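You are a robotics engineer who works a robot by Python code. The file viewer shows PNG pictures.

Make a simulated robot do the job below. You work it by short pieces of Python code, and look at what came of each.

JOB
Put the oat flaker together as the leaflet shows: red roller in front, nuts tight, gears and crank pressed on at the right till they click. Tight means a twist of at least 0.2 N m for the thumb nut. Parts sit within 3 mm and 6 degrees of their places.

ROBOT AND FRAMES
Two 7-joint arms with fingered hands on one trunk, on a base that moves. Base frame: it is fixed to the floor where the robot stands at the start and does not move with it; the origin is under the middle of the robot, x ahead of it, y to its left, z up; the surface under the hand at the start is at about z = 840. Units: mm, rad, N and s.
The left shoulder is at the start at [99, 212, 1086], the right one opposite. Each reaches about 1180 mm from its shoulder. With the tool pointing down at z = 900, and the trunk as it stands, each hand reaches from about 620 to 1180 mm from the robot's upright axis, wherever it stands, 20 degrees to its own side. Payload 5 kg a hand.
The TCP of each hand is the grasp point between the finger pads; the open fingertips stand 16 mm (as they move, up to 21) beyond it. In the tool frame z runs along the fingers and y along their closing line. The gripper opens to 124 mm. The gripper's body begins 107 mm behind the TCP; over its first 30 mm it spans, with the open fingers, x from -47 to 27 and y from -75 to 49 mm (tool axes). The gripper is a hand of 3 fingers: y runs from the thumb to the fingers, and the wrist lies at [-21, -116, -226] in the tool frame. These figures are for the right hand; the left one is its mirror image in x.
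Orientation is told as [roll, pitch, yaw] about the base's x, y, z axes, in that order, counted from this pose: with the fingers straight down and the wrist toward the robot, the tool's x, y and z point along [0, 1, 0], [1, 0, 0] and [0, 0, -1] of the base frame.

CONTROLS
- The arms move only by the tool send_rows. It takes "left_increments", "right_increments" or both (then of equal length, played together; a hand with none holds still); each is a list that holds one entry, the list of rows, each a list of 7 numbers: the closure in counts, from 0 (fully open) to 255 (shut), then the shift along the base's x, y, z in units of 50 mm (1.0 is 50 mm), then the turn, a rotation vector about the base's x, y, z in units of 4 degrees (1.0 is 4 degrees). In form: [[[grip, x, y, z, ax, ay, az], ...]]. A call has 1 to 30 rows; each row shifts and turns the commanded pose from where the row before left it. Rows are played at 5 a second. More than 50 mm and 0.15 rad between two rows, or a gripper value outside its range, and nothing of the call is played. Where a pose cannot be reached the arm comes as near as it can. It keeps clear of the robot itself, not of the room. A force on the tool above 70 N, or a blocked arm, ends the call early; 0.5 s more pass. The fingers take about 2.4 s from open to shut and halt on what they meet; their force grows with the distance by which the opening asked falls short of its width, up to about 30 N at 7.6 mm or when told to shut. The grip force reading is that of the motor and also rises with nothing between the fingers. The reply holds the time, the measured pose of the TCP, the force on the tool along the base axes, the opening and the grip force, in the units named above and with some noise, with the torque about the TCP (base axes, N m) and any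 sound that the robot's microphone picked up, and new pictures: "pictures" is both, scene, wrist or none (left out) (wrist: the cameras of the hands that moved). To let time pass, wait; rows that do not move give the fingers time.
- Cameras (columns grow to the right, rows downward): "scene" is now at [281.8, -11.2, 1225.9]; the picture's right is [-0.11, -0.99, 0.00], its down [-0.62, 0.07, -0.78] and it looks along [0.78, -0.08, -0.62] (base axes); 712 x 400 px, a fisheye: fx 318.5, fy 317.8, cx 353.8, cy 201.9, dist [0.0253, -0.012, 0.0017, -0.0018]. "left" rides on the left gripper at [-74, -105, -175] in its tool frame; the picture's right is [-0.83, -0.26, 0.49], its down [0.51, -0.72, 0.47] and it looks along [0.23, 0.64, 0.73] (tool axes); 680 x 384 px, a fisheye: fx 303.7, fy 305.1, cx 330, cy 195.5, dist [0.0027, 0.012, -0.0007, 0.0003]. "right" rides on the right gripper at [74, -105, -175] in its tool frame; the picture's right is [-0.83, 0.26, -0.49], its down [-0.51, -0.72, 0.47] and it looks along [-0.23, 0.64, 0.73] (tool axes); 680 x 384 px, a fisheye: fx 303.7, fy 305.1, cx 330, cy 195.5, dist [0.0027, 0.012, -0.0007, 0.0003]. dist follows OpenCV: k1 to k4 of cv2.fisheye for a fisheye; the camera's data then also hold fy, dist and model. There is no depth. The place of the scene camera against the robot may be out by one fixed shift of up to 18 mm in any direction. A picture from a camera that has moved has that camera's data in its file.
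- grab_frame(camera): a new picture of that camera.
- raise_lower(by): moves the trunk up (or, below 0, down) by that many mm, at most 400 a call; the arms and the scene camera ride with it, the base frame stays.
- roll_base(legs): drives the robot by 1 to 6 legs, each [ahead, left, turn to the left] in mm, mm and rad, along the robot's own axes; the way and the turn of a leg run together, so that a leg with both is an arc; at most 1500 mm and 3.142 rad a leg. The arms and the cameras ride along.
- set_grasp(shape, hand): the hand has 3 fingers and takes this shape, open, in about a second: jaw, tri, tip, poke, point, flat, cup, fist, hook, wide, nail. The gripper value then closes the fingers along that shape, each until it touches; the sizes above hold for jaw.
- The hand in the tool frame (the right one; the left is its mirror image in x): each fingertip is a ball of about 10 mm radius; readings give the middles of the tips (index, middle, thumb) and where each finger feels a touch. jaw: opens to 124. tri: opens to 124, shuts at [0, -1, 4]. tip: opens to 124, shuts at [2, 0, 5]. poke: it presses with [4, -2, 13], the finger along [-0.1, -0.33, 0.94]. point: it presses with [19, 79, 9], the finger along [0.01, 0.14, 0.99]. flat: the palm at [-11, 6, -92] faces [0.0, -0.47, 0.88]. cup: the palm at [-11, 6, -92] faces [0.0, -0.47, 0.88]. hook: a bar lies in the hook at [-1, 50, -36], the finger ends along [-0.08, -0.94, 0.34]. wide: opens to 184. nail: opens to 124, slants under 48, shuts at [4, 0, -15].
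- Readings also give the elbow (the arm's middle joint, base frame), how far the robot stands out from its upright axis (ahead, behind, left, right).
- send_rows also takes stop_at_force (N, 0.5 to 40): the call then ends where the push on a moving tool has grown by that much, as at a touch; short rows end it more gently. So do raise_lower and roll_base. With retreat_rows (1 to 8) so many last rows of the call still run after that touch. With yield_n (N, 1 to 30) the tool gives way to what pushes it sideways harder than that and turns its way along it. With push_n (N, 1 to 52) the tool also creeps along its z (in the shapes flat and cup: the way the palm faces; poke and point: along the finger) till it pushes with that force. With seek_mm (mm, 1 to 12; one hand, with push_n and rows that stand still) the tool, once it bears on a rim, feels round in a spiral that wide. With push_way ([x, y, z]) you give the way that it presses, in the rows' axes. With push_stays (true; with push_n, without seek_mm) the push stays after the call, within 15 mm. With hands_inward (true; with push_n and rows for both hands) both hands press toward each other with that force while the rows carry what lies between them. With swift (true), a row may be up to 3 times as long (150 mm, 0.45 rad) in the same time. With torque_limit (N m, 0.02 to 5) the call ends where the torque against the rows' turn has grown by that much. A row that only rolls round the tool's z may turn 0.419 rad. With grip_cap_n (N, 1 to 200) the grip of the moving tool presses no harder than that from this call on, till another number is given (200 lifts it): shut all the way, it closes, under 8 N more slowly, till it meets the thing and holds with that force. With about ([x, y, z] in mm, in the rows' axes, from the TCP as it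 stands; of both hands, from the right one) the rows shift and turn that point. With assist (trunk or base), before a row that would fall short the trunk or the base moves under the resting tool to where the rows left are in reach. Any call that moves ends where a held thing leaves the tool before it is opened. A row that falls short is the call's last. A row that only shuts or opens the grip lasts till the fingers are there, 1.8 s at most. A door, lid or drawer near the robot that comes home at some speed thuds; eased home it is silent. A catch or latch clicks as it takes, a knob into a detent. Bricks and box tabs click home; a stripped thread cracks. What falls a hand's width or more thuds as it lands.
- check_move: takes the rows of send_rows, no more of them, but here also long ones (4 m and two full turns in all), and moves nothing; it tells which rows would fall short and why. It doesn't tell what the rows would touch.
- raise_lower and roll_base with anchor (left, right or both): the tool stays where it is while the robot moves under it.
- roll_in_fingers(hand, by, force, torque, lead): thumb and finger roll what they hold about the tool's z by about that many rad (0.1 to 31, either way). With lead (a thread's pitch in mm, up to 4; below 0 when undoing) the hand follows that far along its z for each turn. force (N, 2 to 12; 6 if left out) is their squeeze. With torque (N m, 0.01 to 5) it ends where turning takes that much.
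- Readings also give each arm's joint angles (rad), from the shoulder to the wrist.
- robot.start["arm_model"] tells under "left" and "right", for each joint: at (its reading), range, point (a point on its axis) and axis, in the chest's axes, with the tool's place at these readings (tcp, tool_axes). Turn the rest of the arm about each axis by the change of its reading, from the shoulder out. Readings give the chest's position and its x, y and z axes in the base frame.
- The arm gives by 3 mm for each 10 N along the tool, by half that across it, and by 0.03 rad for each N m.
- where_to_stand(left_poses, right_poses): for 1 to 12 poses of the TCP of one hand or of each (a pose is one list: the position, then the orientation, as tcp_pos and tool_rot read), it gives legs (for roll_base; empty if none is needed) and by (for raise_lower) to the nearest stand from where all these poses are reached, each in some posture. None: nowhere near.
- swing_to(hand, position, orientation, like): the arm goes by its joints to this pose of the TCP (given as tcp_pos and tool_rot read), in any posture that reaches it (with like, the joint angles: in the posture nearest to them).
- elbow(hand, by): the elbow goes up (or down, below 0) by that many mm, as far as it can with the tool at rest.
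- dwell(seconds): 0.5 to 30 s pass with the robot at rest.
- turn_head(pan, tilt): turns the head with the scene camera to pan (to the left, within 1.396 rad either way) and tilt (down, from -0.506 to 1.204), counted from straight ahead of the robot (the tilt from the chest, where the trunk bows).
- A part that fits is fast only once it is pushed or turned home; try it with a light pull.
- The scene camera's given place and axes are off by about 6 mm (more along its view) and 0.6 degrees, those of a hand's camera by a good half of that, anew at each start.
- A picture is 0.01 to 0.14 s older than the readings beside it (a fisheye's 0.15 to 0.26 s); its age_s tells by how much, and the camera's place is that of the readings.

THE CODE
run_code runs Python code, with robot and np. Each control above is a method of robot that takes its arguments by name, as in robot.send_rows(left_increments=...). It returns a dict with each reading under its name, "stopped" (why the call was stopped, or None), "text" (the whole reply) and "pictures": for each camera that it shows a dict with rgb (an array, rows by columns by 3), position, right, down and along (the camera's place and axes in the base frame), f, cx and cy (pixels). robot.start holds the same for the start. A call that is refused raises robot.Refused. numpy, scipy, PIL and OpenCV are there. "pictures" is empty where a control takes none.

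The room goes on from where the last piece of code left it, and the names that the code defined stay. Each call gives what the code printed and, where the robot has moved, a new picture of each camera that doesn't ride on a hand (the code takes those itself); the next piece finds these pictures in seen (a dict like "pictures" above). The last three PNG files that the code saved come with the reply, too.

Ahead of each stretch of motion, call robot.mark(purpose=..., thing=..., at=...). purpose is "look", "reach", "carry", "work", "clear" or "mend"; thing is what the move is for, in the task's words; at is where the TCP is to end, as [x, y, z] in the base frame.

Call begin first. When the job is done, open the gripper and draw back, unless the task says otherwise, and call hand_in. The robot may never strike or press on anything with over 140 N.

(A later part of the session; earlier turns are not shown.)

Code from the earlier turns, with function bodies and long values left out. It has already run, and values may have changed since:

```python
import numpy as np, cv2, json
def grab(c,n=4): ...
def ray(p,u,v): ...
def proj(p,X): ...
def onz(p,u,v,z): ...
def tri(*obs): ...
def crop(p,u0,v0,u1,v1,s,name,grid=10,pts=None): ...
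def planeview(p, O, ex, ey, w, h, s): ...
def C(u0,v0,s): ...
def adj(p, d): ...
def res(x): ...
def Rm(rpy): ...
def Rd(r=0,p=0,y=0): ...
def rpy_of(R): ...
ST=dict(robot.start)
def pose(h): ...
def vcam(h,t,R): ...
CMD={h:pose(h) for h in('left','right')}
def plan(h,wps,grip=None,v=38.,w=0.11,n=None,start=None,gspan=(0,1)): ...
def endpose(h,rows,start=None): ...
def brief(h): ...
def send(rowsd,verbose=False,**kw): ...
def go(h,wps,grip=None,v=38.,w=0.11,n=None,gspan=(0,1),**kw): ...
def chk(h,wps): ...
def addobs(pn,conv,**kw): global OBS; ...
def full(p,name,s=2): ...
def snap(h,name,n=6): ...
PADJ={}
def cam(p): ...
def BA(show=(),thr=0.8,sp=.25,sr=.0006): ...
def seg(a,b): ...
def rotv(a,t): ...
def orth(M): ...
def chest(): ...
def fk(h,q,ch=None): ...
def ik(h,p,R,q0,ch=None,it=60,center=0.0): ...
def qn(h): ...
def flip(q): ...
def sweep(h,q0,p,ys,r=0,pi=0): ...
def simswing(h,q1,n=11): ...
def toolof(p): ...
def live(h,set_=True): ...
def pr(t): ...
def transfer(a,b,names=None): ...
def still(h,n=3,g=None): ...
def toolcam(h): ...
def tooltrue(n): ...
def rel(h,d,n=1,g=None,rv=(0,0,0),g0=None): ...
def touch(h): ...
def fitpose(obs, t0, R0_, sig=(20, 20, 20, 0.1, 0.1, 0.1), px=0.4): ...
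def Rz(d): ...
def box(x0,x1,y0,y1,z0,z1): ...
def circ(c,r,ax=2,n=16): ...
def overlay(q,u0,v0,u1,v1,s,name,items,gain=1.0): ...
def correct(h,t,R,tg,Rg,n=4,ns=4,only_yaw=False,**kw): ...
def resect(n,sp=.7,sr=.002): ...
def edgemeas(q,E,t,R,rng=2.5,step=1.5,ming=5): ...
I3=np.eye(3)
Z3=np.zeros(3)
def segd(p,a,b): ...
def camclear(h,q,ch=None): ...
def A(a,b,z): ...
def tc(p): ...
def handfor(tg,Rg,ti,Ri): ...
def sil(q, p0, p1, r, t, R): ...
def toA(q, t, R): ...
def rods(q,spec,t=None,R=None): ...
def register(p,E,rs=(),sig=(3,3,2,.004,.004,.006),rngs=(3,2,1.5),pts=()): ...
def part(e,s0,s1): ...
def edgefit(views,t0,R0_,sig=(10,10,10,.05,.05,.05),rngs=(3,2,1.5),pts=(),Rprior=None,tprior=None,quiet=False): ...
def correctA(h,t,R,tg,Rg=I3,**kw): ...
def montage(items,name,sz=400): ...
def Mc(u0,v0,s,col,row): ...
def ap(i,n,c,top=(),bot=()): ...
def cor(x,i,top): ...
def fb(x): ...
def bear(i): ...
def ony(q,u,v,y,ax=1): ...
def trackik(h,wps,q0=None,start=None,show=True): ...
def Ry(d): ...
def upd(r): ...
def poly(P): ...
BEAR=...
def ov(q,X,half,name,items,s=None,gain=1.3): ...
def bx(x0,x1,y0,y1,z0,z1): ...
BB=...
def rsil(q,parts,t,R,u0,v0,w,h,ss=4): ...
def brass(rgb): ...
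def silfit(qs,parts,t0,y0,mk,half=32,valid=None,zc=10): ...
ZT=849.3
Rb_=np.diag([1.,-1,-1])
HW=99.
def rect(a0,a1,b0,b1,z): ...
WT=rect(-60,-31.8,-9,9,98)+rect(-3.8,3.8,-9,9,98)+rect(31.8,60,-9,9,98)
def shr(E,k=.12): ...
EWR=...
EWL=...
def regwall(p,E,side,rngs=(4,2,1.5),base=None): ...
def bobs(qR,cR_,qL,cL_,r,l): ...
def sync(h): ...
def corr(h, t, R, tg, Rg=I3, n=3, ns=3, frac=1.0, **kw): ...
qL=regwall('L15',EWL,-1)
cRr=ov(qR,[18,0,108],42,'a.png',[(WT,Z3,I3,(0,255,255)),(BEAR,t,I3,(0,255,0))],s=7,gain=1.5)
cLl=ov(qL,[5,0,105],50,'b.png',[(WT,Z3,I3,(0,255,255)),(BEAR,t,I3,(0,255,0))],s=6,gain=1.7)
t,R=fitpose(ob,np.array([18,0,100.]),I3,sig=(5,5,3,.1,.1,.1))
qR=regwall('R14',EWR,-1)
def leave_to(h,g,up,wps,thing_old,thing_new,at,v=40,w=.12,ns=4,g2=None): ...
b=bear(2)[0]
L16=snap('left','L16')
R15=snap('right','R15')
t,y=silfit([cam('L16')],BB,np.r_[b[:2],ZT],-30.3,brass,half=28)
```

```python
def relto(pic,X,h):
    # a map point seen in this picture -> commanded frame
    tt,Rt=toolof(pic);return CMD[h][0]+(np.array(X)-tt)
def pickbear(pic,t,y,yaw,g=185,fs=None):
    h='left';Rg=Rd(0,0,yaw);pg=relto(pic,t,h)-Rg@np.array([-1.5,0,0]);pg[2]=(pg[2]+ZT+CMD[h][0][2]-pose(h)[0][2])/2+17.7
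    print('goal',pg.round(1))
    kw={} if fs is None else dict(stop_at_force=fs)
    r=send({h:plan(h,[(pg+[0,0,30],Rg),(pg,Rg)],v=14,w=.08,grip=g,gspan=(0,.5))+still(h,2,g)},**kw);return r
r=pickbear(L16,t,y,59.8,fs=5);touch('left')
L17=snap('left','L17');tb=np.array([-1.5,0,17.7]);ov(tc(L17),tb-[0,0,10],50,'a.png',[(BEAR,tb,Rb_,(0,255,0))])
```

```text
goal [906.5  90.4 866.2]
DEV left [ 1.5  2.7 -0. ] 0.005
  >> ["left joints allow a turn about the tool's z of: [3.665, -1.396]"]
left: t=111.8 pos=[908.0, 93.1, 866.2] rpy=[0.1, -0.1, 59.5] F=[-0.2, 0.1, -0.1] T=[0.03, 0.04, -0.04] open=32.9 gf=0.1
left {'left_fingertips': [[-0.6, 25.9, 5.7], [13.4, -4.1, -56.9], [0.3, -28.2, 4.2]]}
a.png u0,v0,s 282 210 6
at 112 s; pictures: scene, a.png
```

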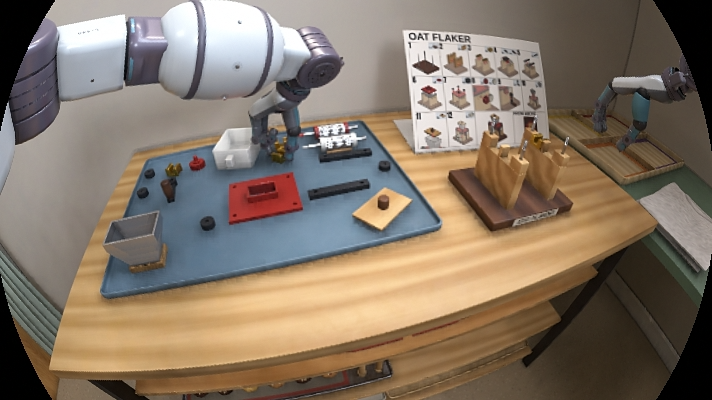

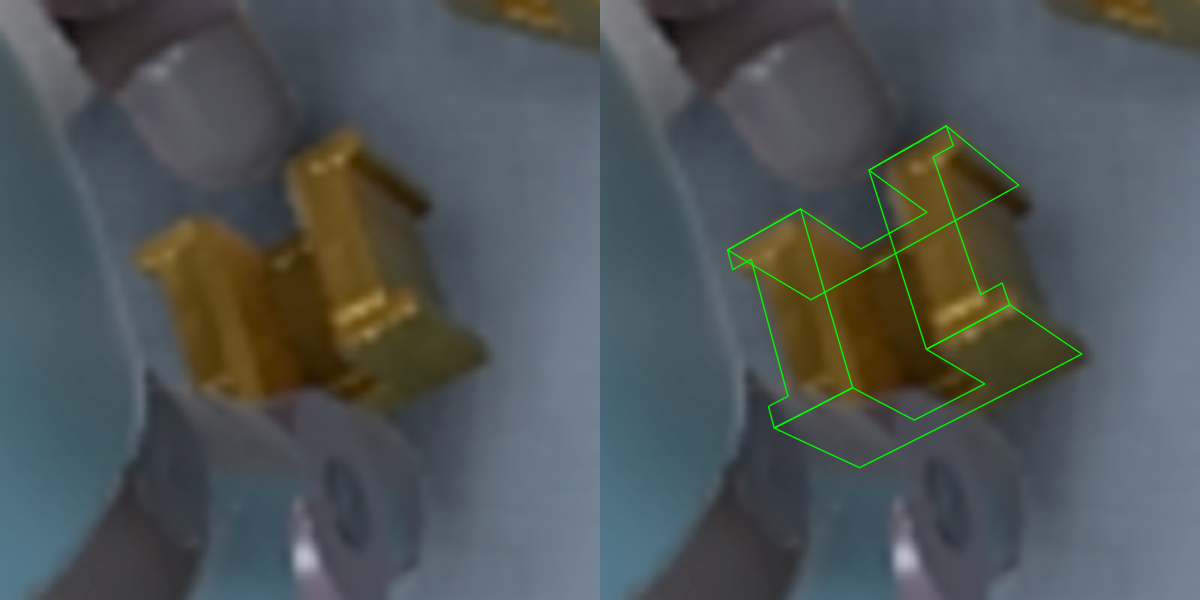

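```python
def carrybear(a,side,mid,name):
    r=send({'left':still('left',1,255)+still('left',2,255)},grip_cap_n=14);touch('left')
    if ST['left_opening']<6:print('no grip');return
    Rh=Rd(0,-3,-78);ph=A(a,56*side,HW+4.5)-Rh@np.array([-1.5,-.5,18])
    robot.mark(purpose='carry',thing=name,at=ph.round().tolist());p0=CMD['left'][0]
    r=send({'left':plan('left',[(p0+[0,0,60],None)]+mid+[(ph+[0,8,30],Rh),(ph,Rh)],v=40,w=.12)+still('left',4)});touch('left')
def lookbear(a,side,nl,nr):
    global qR,qL,cRr,cLl
    snap('left',nl);snap('right',nr);PADJ[nr]=PADJ['R8']
    qR=regwall(nr,EWR if side<0 else EWR2,side);qL=regwall(nl,EWL if a>0 else EWL2,side);t=np.array([a,0,102.])
    cRr=ov(qR,[a,0,108],42,'a.png',[(WT,Z3,I3,(0,255,255)),(BEAR,t,I3,(0,255,0))],s=7,gain=1.5);cLl=ov(qL,[a-10,0,105],50,'b.png',[(WT,Z3,I3,(0,255,255)),(BEAR,t,I3,(0,255,0))],s=6,gain=1.7)
EWL2=shr(rect(-60,-31.8,-9,9,98)+[((-60,9,98),(-60,9,0)),((-60,9,0),(60,9,0)),((-31.8,9,96),(-31.8,9,78))])
EWR2=shr(rect(-60,-31.8,-9,9,98)+[((-60,9,98),(-60,9,0)),((-60,-9,98),(-60,-9,0)),((-60,-9,0),(-60,9,0)),((60,-9,90),(60,-9,40)),((-60,-9,0),(0,-9,0))])
carrybear(-17.8,-1,[([850,-40,1010],Rd(0,0,15)),([735,-300,1042],Rd(0,-2,-62))],'bearing into the right wall, front slot')
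lookbear(-17.8,-1,'L18','R16')
```

```text
DEV left [ 1.7  2.7 -0.3] 0.005
  >> ["left joints allow a turn about the tool's z of: [3.665, -1.396]"]
left: t=113.8 pos=[908.2, 93.1, 865.9] rpy=[-0.1, -0.1, 59.5] F=[-1.0, 1.1, 0.6] T=[0.0, -0.03, 0.01] open=20.8 gf=6.1
left {'left_fingertips': [[-2.6, 19.1, 4.2], [13.5, -3.7, -68.7], [0.1, -19.3, 3.3]], 'left_touch': [[-2.4, 13.7, 5.5], None, [-0.4, -11.5, 2.8]]}
  >> ["left joints allow a turn about the tool's z of: [0.698, -1.571]"]
left: t=119.8 pos=[719.8, -439.6, 986.9] rpy=[-0.1, -2.9, -78.0] F=[0.2, 0.3, -0.8] T=[0.0, 0.0, -0.01] open=19.1 gf=14.0
left {'left_fingertips': [[-2.0, 17.7, 5.3], [12.5, -2.6, -71.6], [-0.7, -17.8, 3.1]], 'left_touch': [[-2.5, 13.2, 5.2], None, [-0.6, -11.2, 3.0]]}
efit t [ 737.4 -438.   865.8] eul [-0.15  0.07  8.55] sd [0.55 0.38 1.05] [0.15 0.17 0.22] n 182 med 0.17
efit t [ 738.  -438.2  867.7] eul [0.12 0.03 8.51] sd [0.46 0.53 1.19] [0.18 0.19 0.38] n 141 med 0.14
a.png u0,v0,s 128 114 7
b.png u0,v0,s 296 207 6
at 120 s; pictures: scene, a.png, b.png
```

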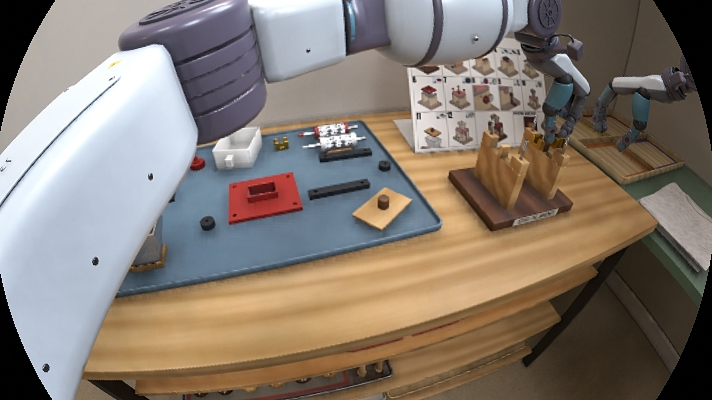

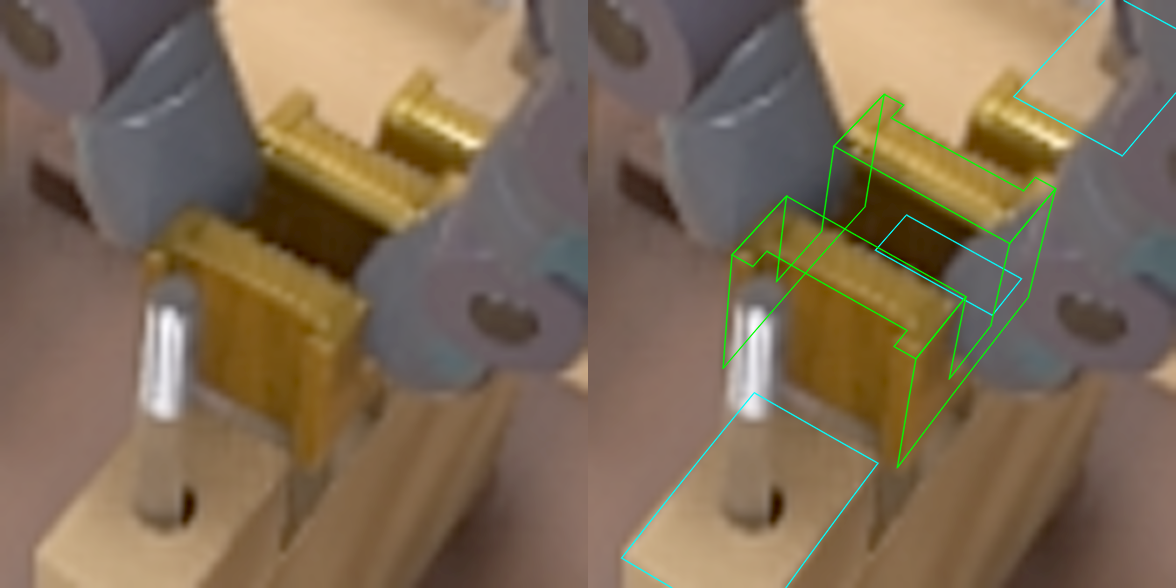

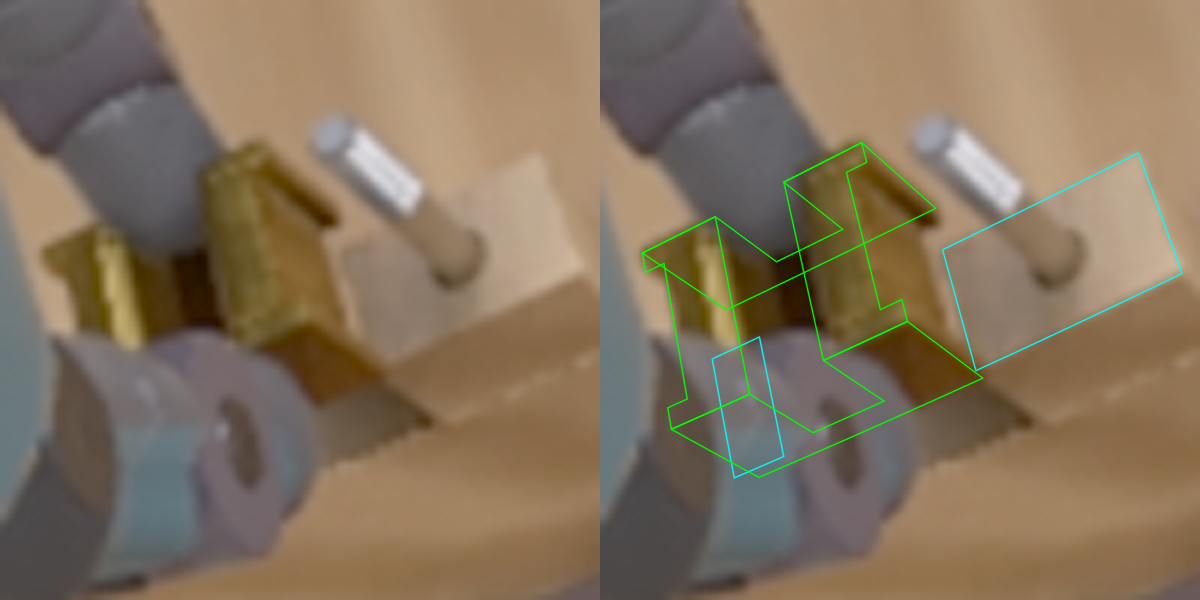

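```python
def seatbear(a,r_,l_):
    ob=bobs(qR,cRr,qL,cLl,r_,l_);t,R=fitpose(ob,np.array([a,0,102.]),I3,sig=(5,5,3,.1,.1,.1))
    r=corr('left',t,R,[a,0,100.],n=2,ns=1,frac=.85);z0=ST['left_tcp_pos'][2]
    robot.mark(purpose='work',thing='bearing down into its slot',at=(CMD['left'][0]-[0,0,22]).round().tolist())
    r=send({'left':rel('left',[0,0,-6],3)+rel('left',[0,0,-20],6)},stop_at_force=4);print('went',round(z0-ST['left_tcp_pos'][2],1))
def chkbear(a,side,nr):
    snap('right',nr);PADJ[nr]=PADJ['R8'];qR=regwall(nr,EWR if side<0 else EWR2,side)
    ov(qR,[a,0,95],42,'a.png',[(WT,Z3,I3,(0,255,255)),(BEAR,np.array([a,0,78]),I3,(0,255,0))],s=7,gain=1.5)
seatbear(-17.8,[(143,256),None,(332,355),(313,466),(300,91)],[(260,140),(338,213),(308,320),(386,374),(40,251)])
chkbear(-17.8,-1,'R17')
```

```text
fit t [-17.8  -0.  102.3] eul [ 0.17 -0.27  0.36] sd [0.2 0.2 0.2] [0.72 0.6  0.43] res [0.3, -0.2, -0.3, 0.5, -0.3, 0.1, -0.6, 0.2, 0.1, 0.1, -0.6, -1.0, -0.1, -0.2, -0.6, 0.4, 0.2, 0.2]
move [ 0.   0.1 -2.3] [-0.18  0.21 -0.31]
  >> ["left joints allow a turn about the tool's z of: [0.698, -1.571]"]
left: t=120.8 pos=[721.4, -437.6, 985.4] rpy=[-0.1, -2.9, -78.0] F=[-0.5, 0.9, -0.6] T=[-0.01, 0.0, 0.0] open=18.1 gf=13.8
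  >> ["left joints allow a turn about the tool's z of: [0.698, -1.571]", "stopped in row 4 (left hand): the force on the tool changed by as much as was asked; the commanded pose now lies on the row's line, as far along as the tool got"]
STOPPED stopped in row 4 (left hand): the force on the tool changed by as much as was asked; the commanded pose now lies on the row's line, as far along as the tool got
left: t=122.1 pos=[720.5, -439.0, 984.9] rpy=[-0.2, -2.9, -78.2] F=[-3.0, 0.5, 0.1] T=[0.02, 0.02, -0.02] open=18.0 gf=13.6
went 0.5
efit t [ 736.9 -438.1  867.4] eul [-0.04  0.03  8.45] sd [0.59 0.41 1.15] [0.16 0.18 0.24] n 172 med 0.15
a.png u0,v0,s 127 124 7
at 122 s; pictures: scene, a.png
```

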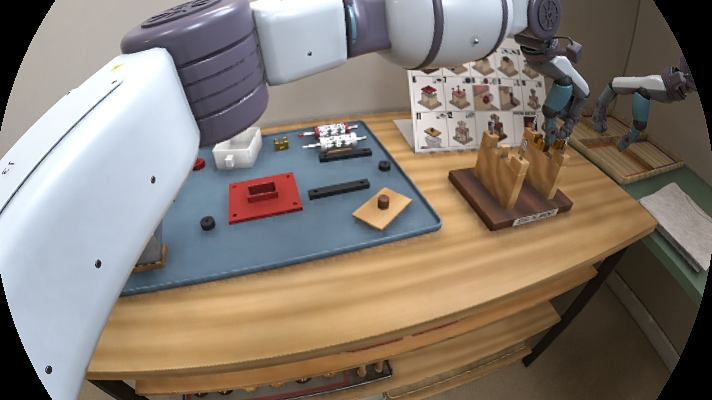

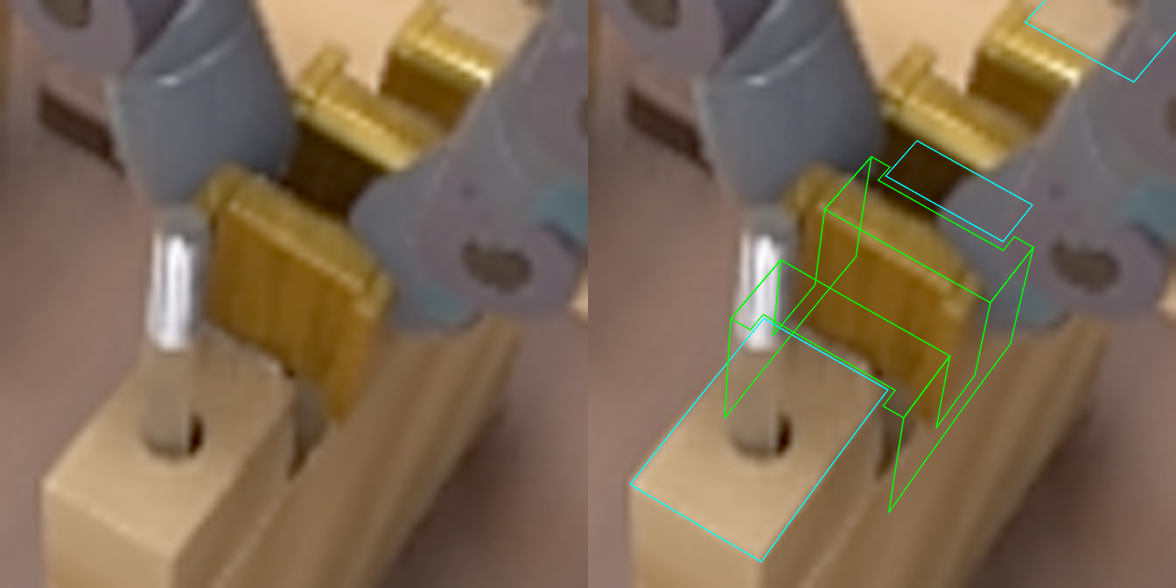

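```python
r=upd(robot.dwell(seconds=0.5));brief('left');touch('left');print(ST['left_mean force'])
lookbear(-17.8,-1,'L19','R18')
```

```text
left: t=122.6 pos=[720.5, -439.0, 984.9] rpy=[-0.2, -2.9, -78.2] F=[-1.8, 1.0, 0.1] T=[0.07, 0.02, 0.0] open=18.0 gf=14.0
left {'left_fingertips': [[-2.8, 16.4, 4.0], [12.5, -2.6, -71.6], [-1.4, -14.8, 1.4]], 'left_touch': [[-0.5, 16.0, 4.8], None, [-0.1, -7.9, 3.5]]}
[-2.57, 0.48, 0.43]
efit t [ 737.  -438.3  867.2] eul [-0.05  0.02  8.44] sd [0.58 0.41 1.13] [0.16 0.18 0.24] n 176 med 0.14
efit t [ 738.1 -437.1  867.6] eul [0.16 0.01 8.51] sd [0.46 0.55 1.24] [0.18 0.19 0.37] n 133 med 0.16
a.png u0,v0,s 128 114 7
b.png u0,v0,s 295 205 6
at 123 s; pictures: scene, a.png, b.png
```

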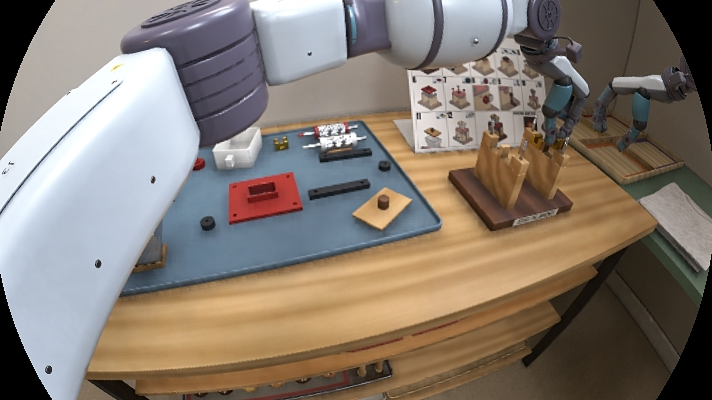

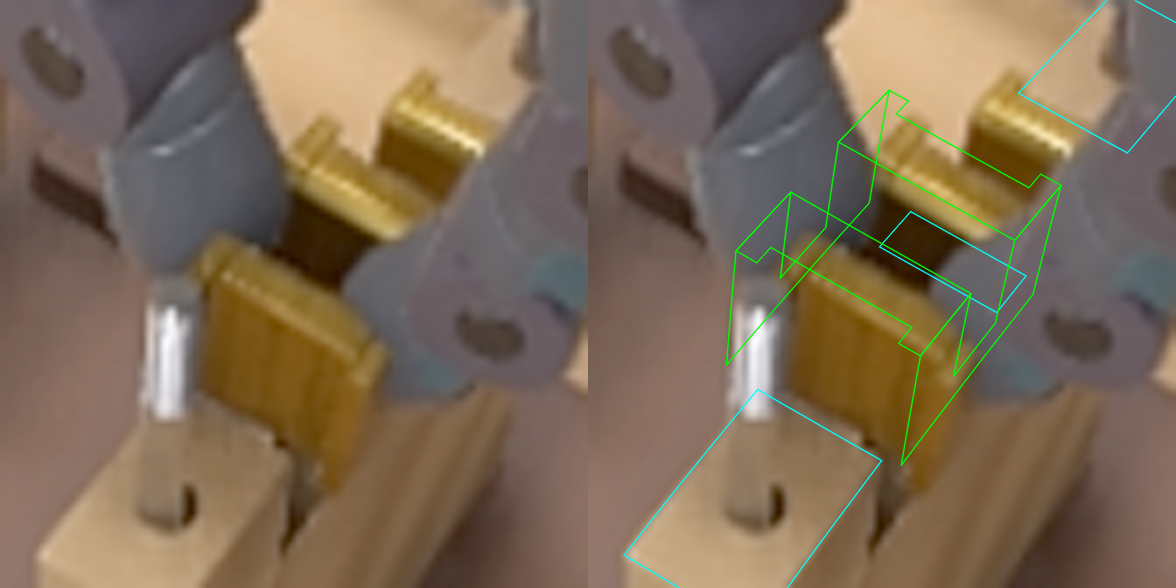

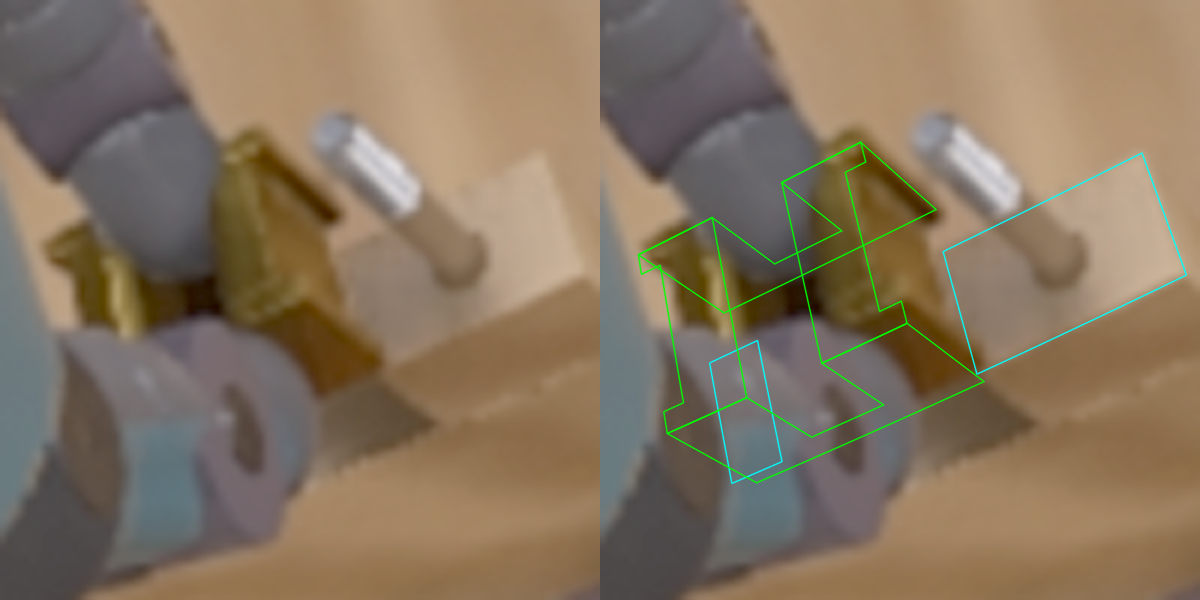

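```python
ob=bobs(qR,cRr,qL,cLl,[(188,268),None,(370,385),(335,494),(326,117)],[(257,127),(342,213),(298,292),(386,360),(43,243)]);t,R=fitpose(ob,np.array([-17.8,0,100.]),I3,sig=(5,5,3,.15,.15,.15))
robot.mark(purpose='mend',thing='bearing over its slot',at=CMD['left'][0].round().tolist())
r=corr('left',t,R,[-17.8,0,100.],n=3,ns=3,frac=.85);touch('left')
lookbear(-17.8,-1,'L20','R19')
```

```text
fit t [-17.8  -2.6  99.5] eul [5.28 2.27 1.46] sd [0.2 0.3 0.3] [0.73 0.65 0.45] res [-0.4, 0.6, -0.0, 0.4, -0.3, -0.4, 0.3, -0.2, 0.1, -0.0, -0.4, -1.9, -0.2, -0.0, -0.6, 0.2, 0.7, 0.6]
move [-1.2  3.8  0.5] [-4.13 -2.61 -1.15]
  >> ["left joints allow a turn about the tool's z of: [0.873, -1.745]"]
left: t=123.8 pos=[719.2, -435.6, 985.4] rpy=[1.6, -7.9, -79.8] F=[-0.7, -0.2, -0.3] T=[0.02, 0.02, 0.01] open=18.0 gf=14.1
left {'left_fingertips': [[-2.8, 16.4, 4.0], [12.5, -2.6, -71.6], [-1.4, -14.8, 1.4]], 'left_touch': [[-1.0, 16.5, 5.1], None, [-0.6, -8.0, 2.9]]}
efit t [ 737.2 -438.1  866.7] eul [-0.11  0.04  8.55] sd [0.56 0.38 1.09] [0.15 0.17 0.19] n 177 med 0.14
efit t [ 736.2 -437.7  868.1] eul [0.11 0.08 8.57] sd [0.44 0.58 1.09] [0.18 0.19 0.39] n 144 med 0.16
a.png u0,v0,s 128 114 7
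b.png u0,v0,s 296 201 6
at 124 s; pictures: scene, a.png, b.png
```

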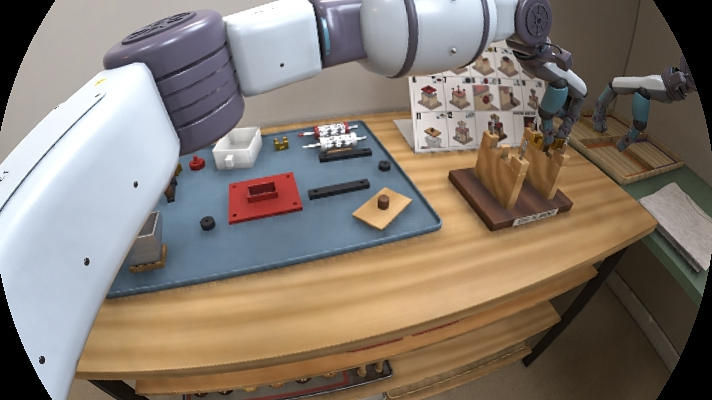

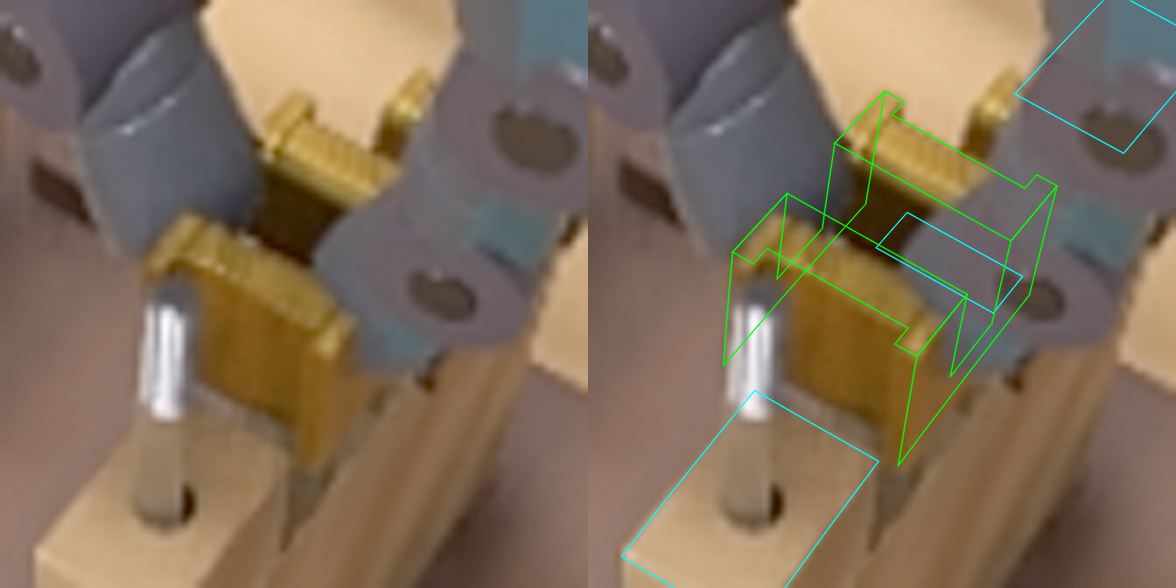

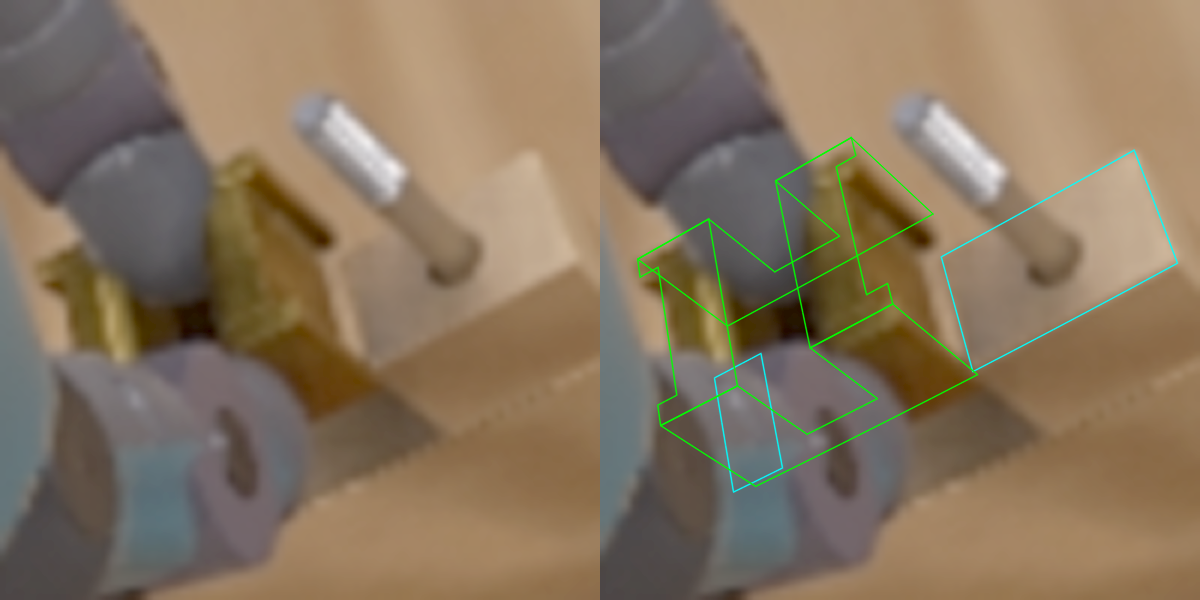

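```python
seatbear(-17.8,[(143,264),None,(330,358),(313,468),(302,92)],[(250,150),(335,238),(292,318),(381,384),(36,267)])
chkbear(-17.8,-1,'R20')
```

```text
fit t [-16.5   0.2 100.4] eul [ 0.05 -1.02  0.03] sd [0.2 0.3 0.2] [0.74 0.65 0.45] res [0.6, -1.0, -0.0, 0.4, -0.1, -0.2, -0.5, 0.2, 0.5, 0.1, -0.5, -1.8, 0.4, -0.2, -0.8, 0.6, 0.3, 0.3]
move [-1.  -0.4 -0.4] [-0.17  0.85 -0.03]
  >> ["left joints allow a turn about the tool's z of: [0.873, -1.745]"]
left: t=124.5 pos=[719.1, -436.5, 984.0] rpy=[0.7, -7.6, -79.6] F=[-0.2, -0.5, -1.0] T=[0.02, -0.03, 0.01] open=18.0 gf=14.6
  >> ["left joints allow a turn about the tool's z of: [0.873, -1.92]", "stopped in row 9 (left hand): the force on the tool changed by as much as was asked; the commanded pose now lies on the row's line, as far along as the tool got"]
STOPPED stopped in row 9 (left hand): the force on the tool changed by as much as was asked; the commanded pose now lies on the row's line, as far along as the tool got
left: t=127.0 pos=[717.4, -434.7, 963.6] rpy=[0.7, -7.6, -79.6] F=[0.5, -0.6, 0.8] T=[0.02, 0.04, -0.01] open=15.5 gf=14.0
went 20.4
efit t [ 735.5 -437.9  867.7] eul [-0.19 -0.    8.4 ] sd [0.57 0.38 0.93] [0.15 0.18 0.22] n 183 med 0.15
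a.png u0,v0,s 125 124 7
at 127 s; pictures: scene, a.png
```

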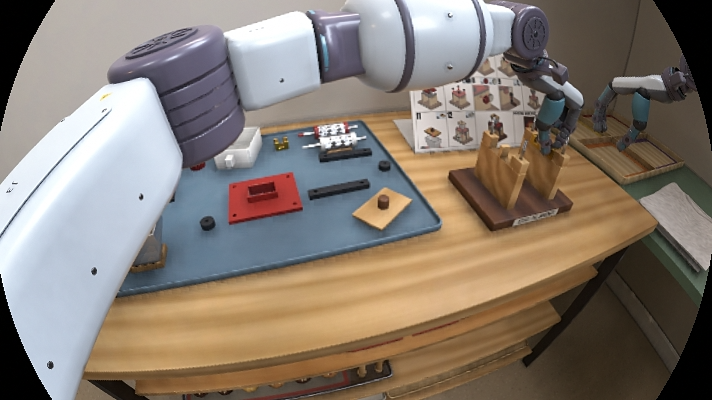

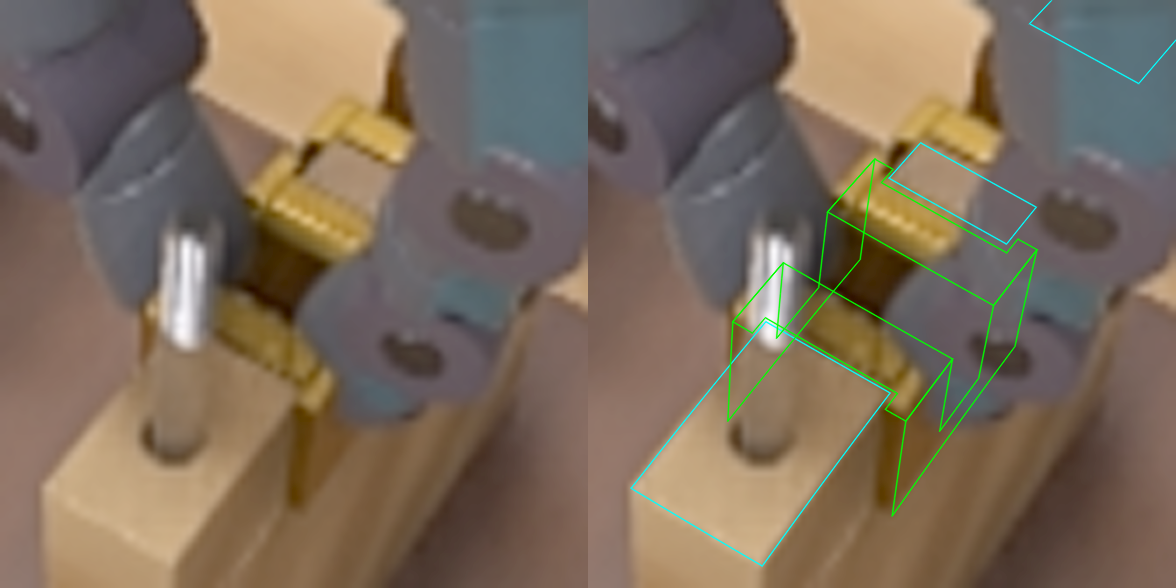

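```python
CMD['left']=sync('left');b=bear(3)[0]
r=leave_to('left',170,64,[([745,-280,1047],Rd(0,0,-60)),([900,0,1000],Rd(0,0,0)),([b[0],b[1],935],Rd(0,0,12.6))],'bearing','bearing',[b[0],b[1],867])
L21=snap('left','L21');full(L21,'a.png');R21=snap('right','R21');crop(R21,120,80,240,220,6,'b.png')
t,y=silfit([cam('L21')],BB,np.r_[b[:2],ZT],-77.4,brass,half=28);ov(cam('L21'),t+[0,0,10],40,'c.png',[(BEAR,t,Rz(y),(0,255,0))])
```

```text
>> ["left joints allow a turn about the tool's z of: [0.873, -1.92]"]
left: t=128.7 pos=[717.0, -434.8, 963.2] rpy=[0.7, -7.6, -79.6] F=[-0.9, 0.2, -0.1] T=[-0.01, 0.01, 0.01] open=43.9 gf=0.1
  >> ["left joints allow a turn about the tool's z of: [2.094, -1.745]"]
left: t=133.7 pos=[964.0, 92.0, 933.3] rpy=[-0.3, -0.2, 12.8] F=[-0.3, 0.5, 0.7] T=[0.01, 0.02, -0.01] open=43.4 gf=0.0
silfit [966.1  93.9 -76.3] 44.8
c.png u0,v0,s 325 242 7
at 134 s; pictures: scene, a.png, b.png, c.png
```

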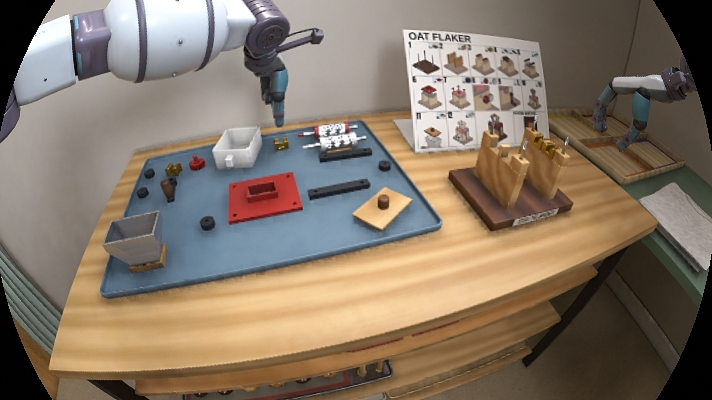

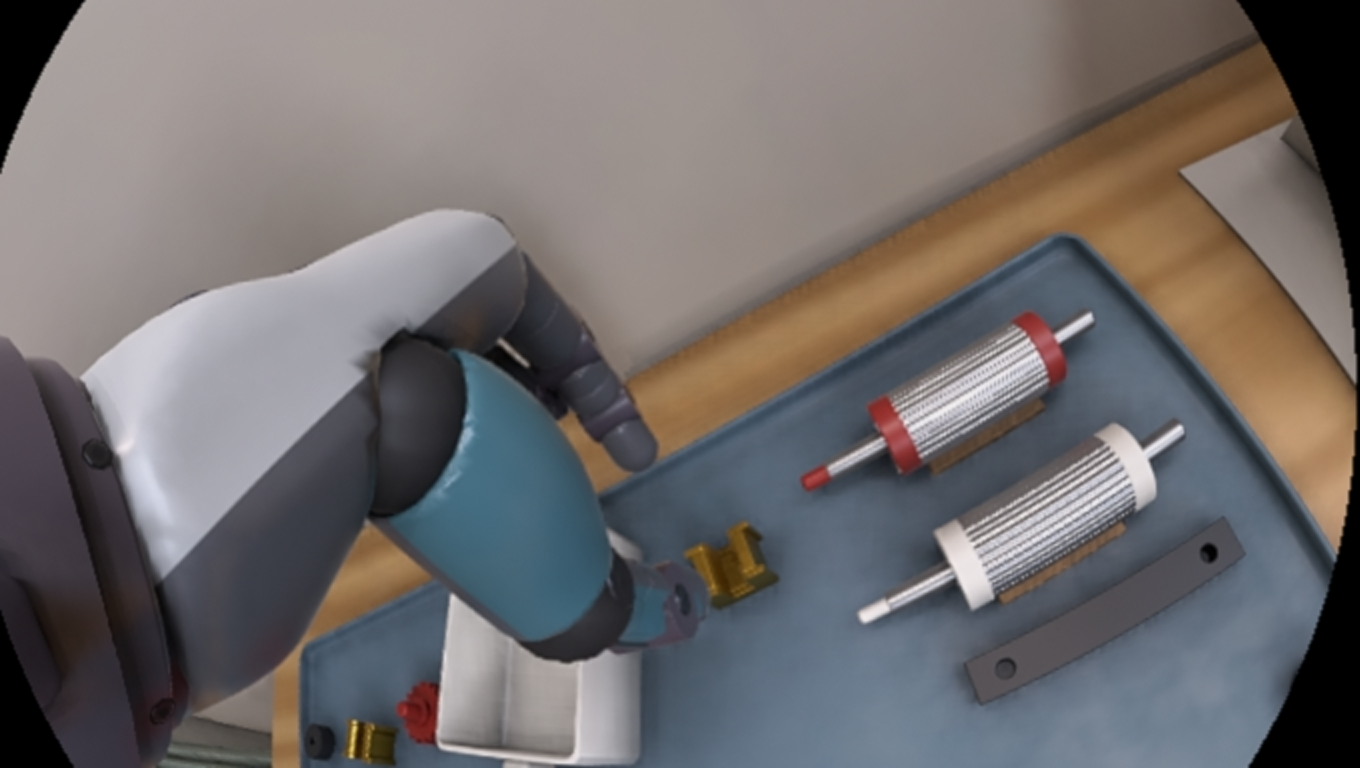

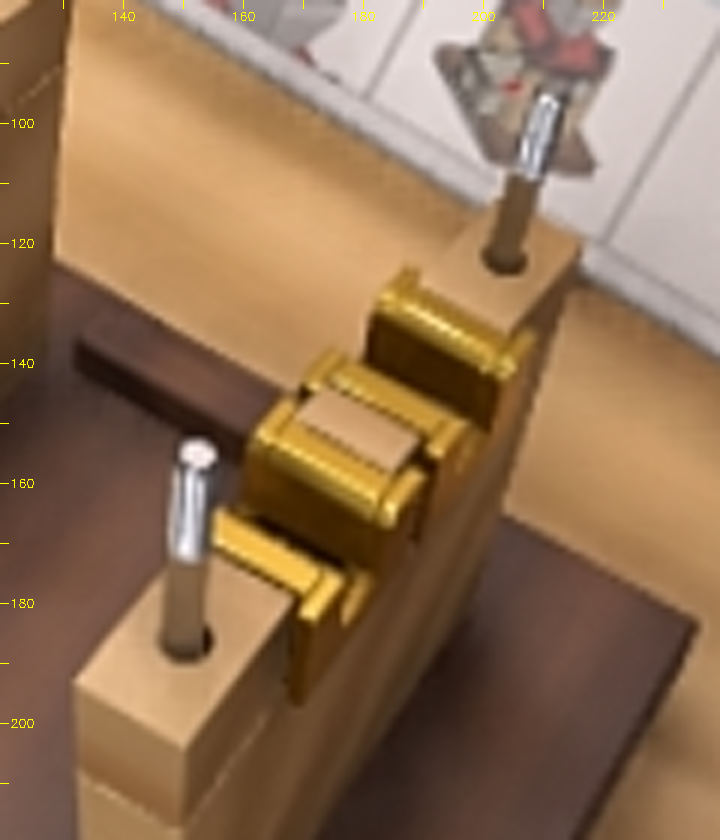

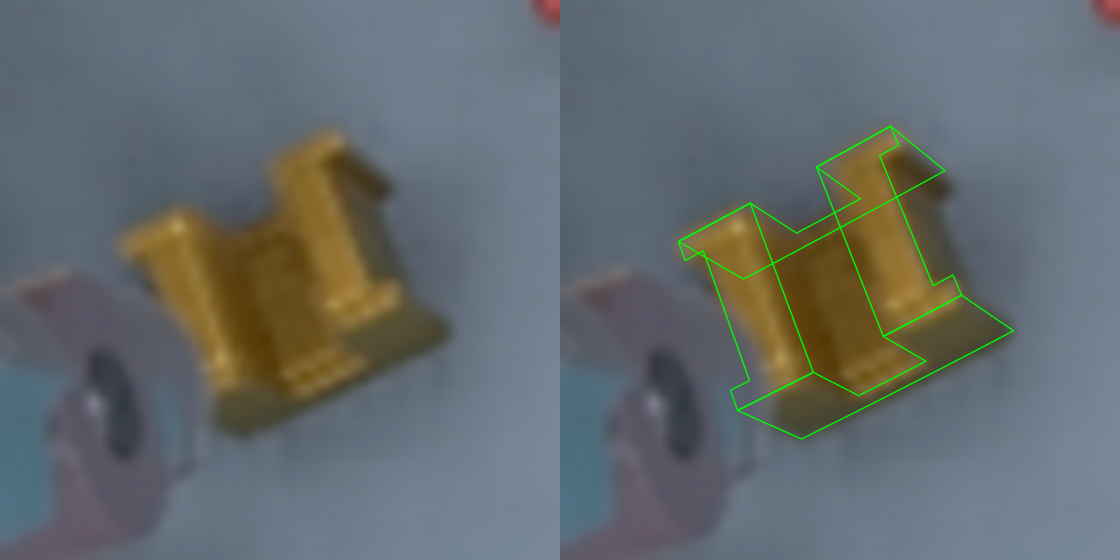

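```python
r=pickbear(L21,t,y,13.0)
L22=snap('left','L22');ov(tc(L22),tb-[0,0,10],50,'a.png',[(BEAR,tb,Rb_,(0,255,0))])
crop(L21,390,145,630,325,6,'b.png');crop(L16,415,205,640,380,6,'c.png')
```

```text
goal [965.3  94.9 868.7]
  >> ["left joints allow a turn about the tool's z of: [2.094, -1.745]"]
left: t=135.6 pos=[965.5, 95.2, 867.2] rpy=[-0.2, -0.1, 13.2] F=[-0.4, -0.1, 0.2] T=[-0.01, -0.01, -0.02] open=33.3 gf=0.0
a.png u0,v0,s 282 210 6
at 136 s; pictures: scene, a.png, b.png, c.png
```

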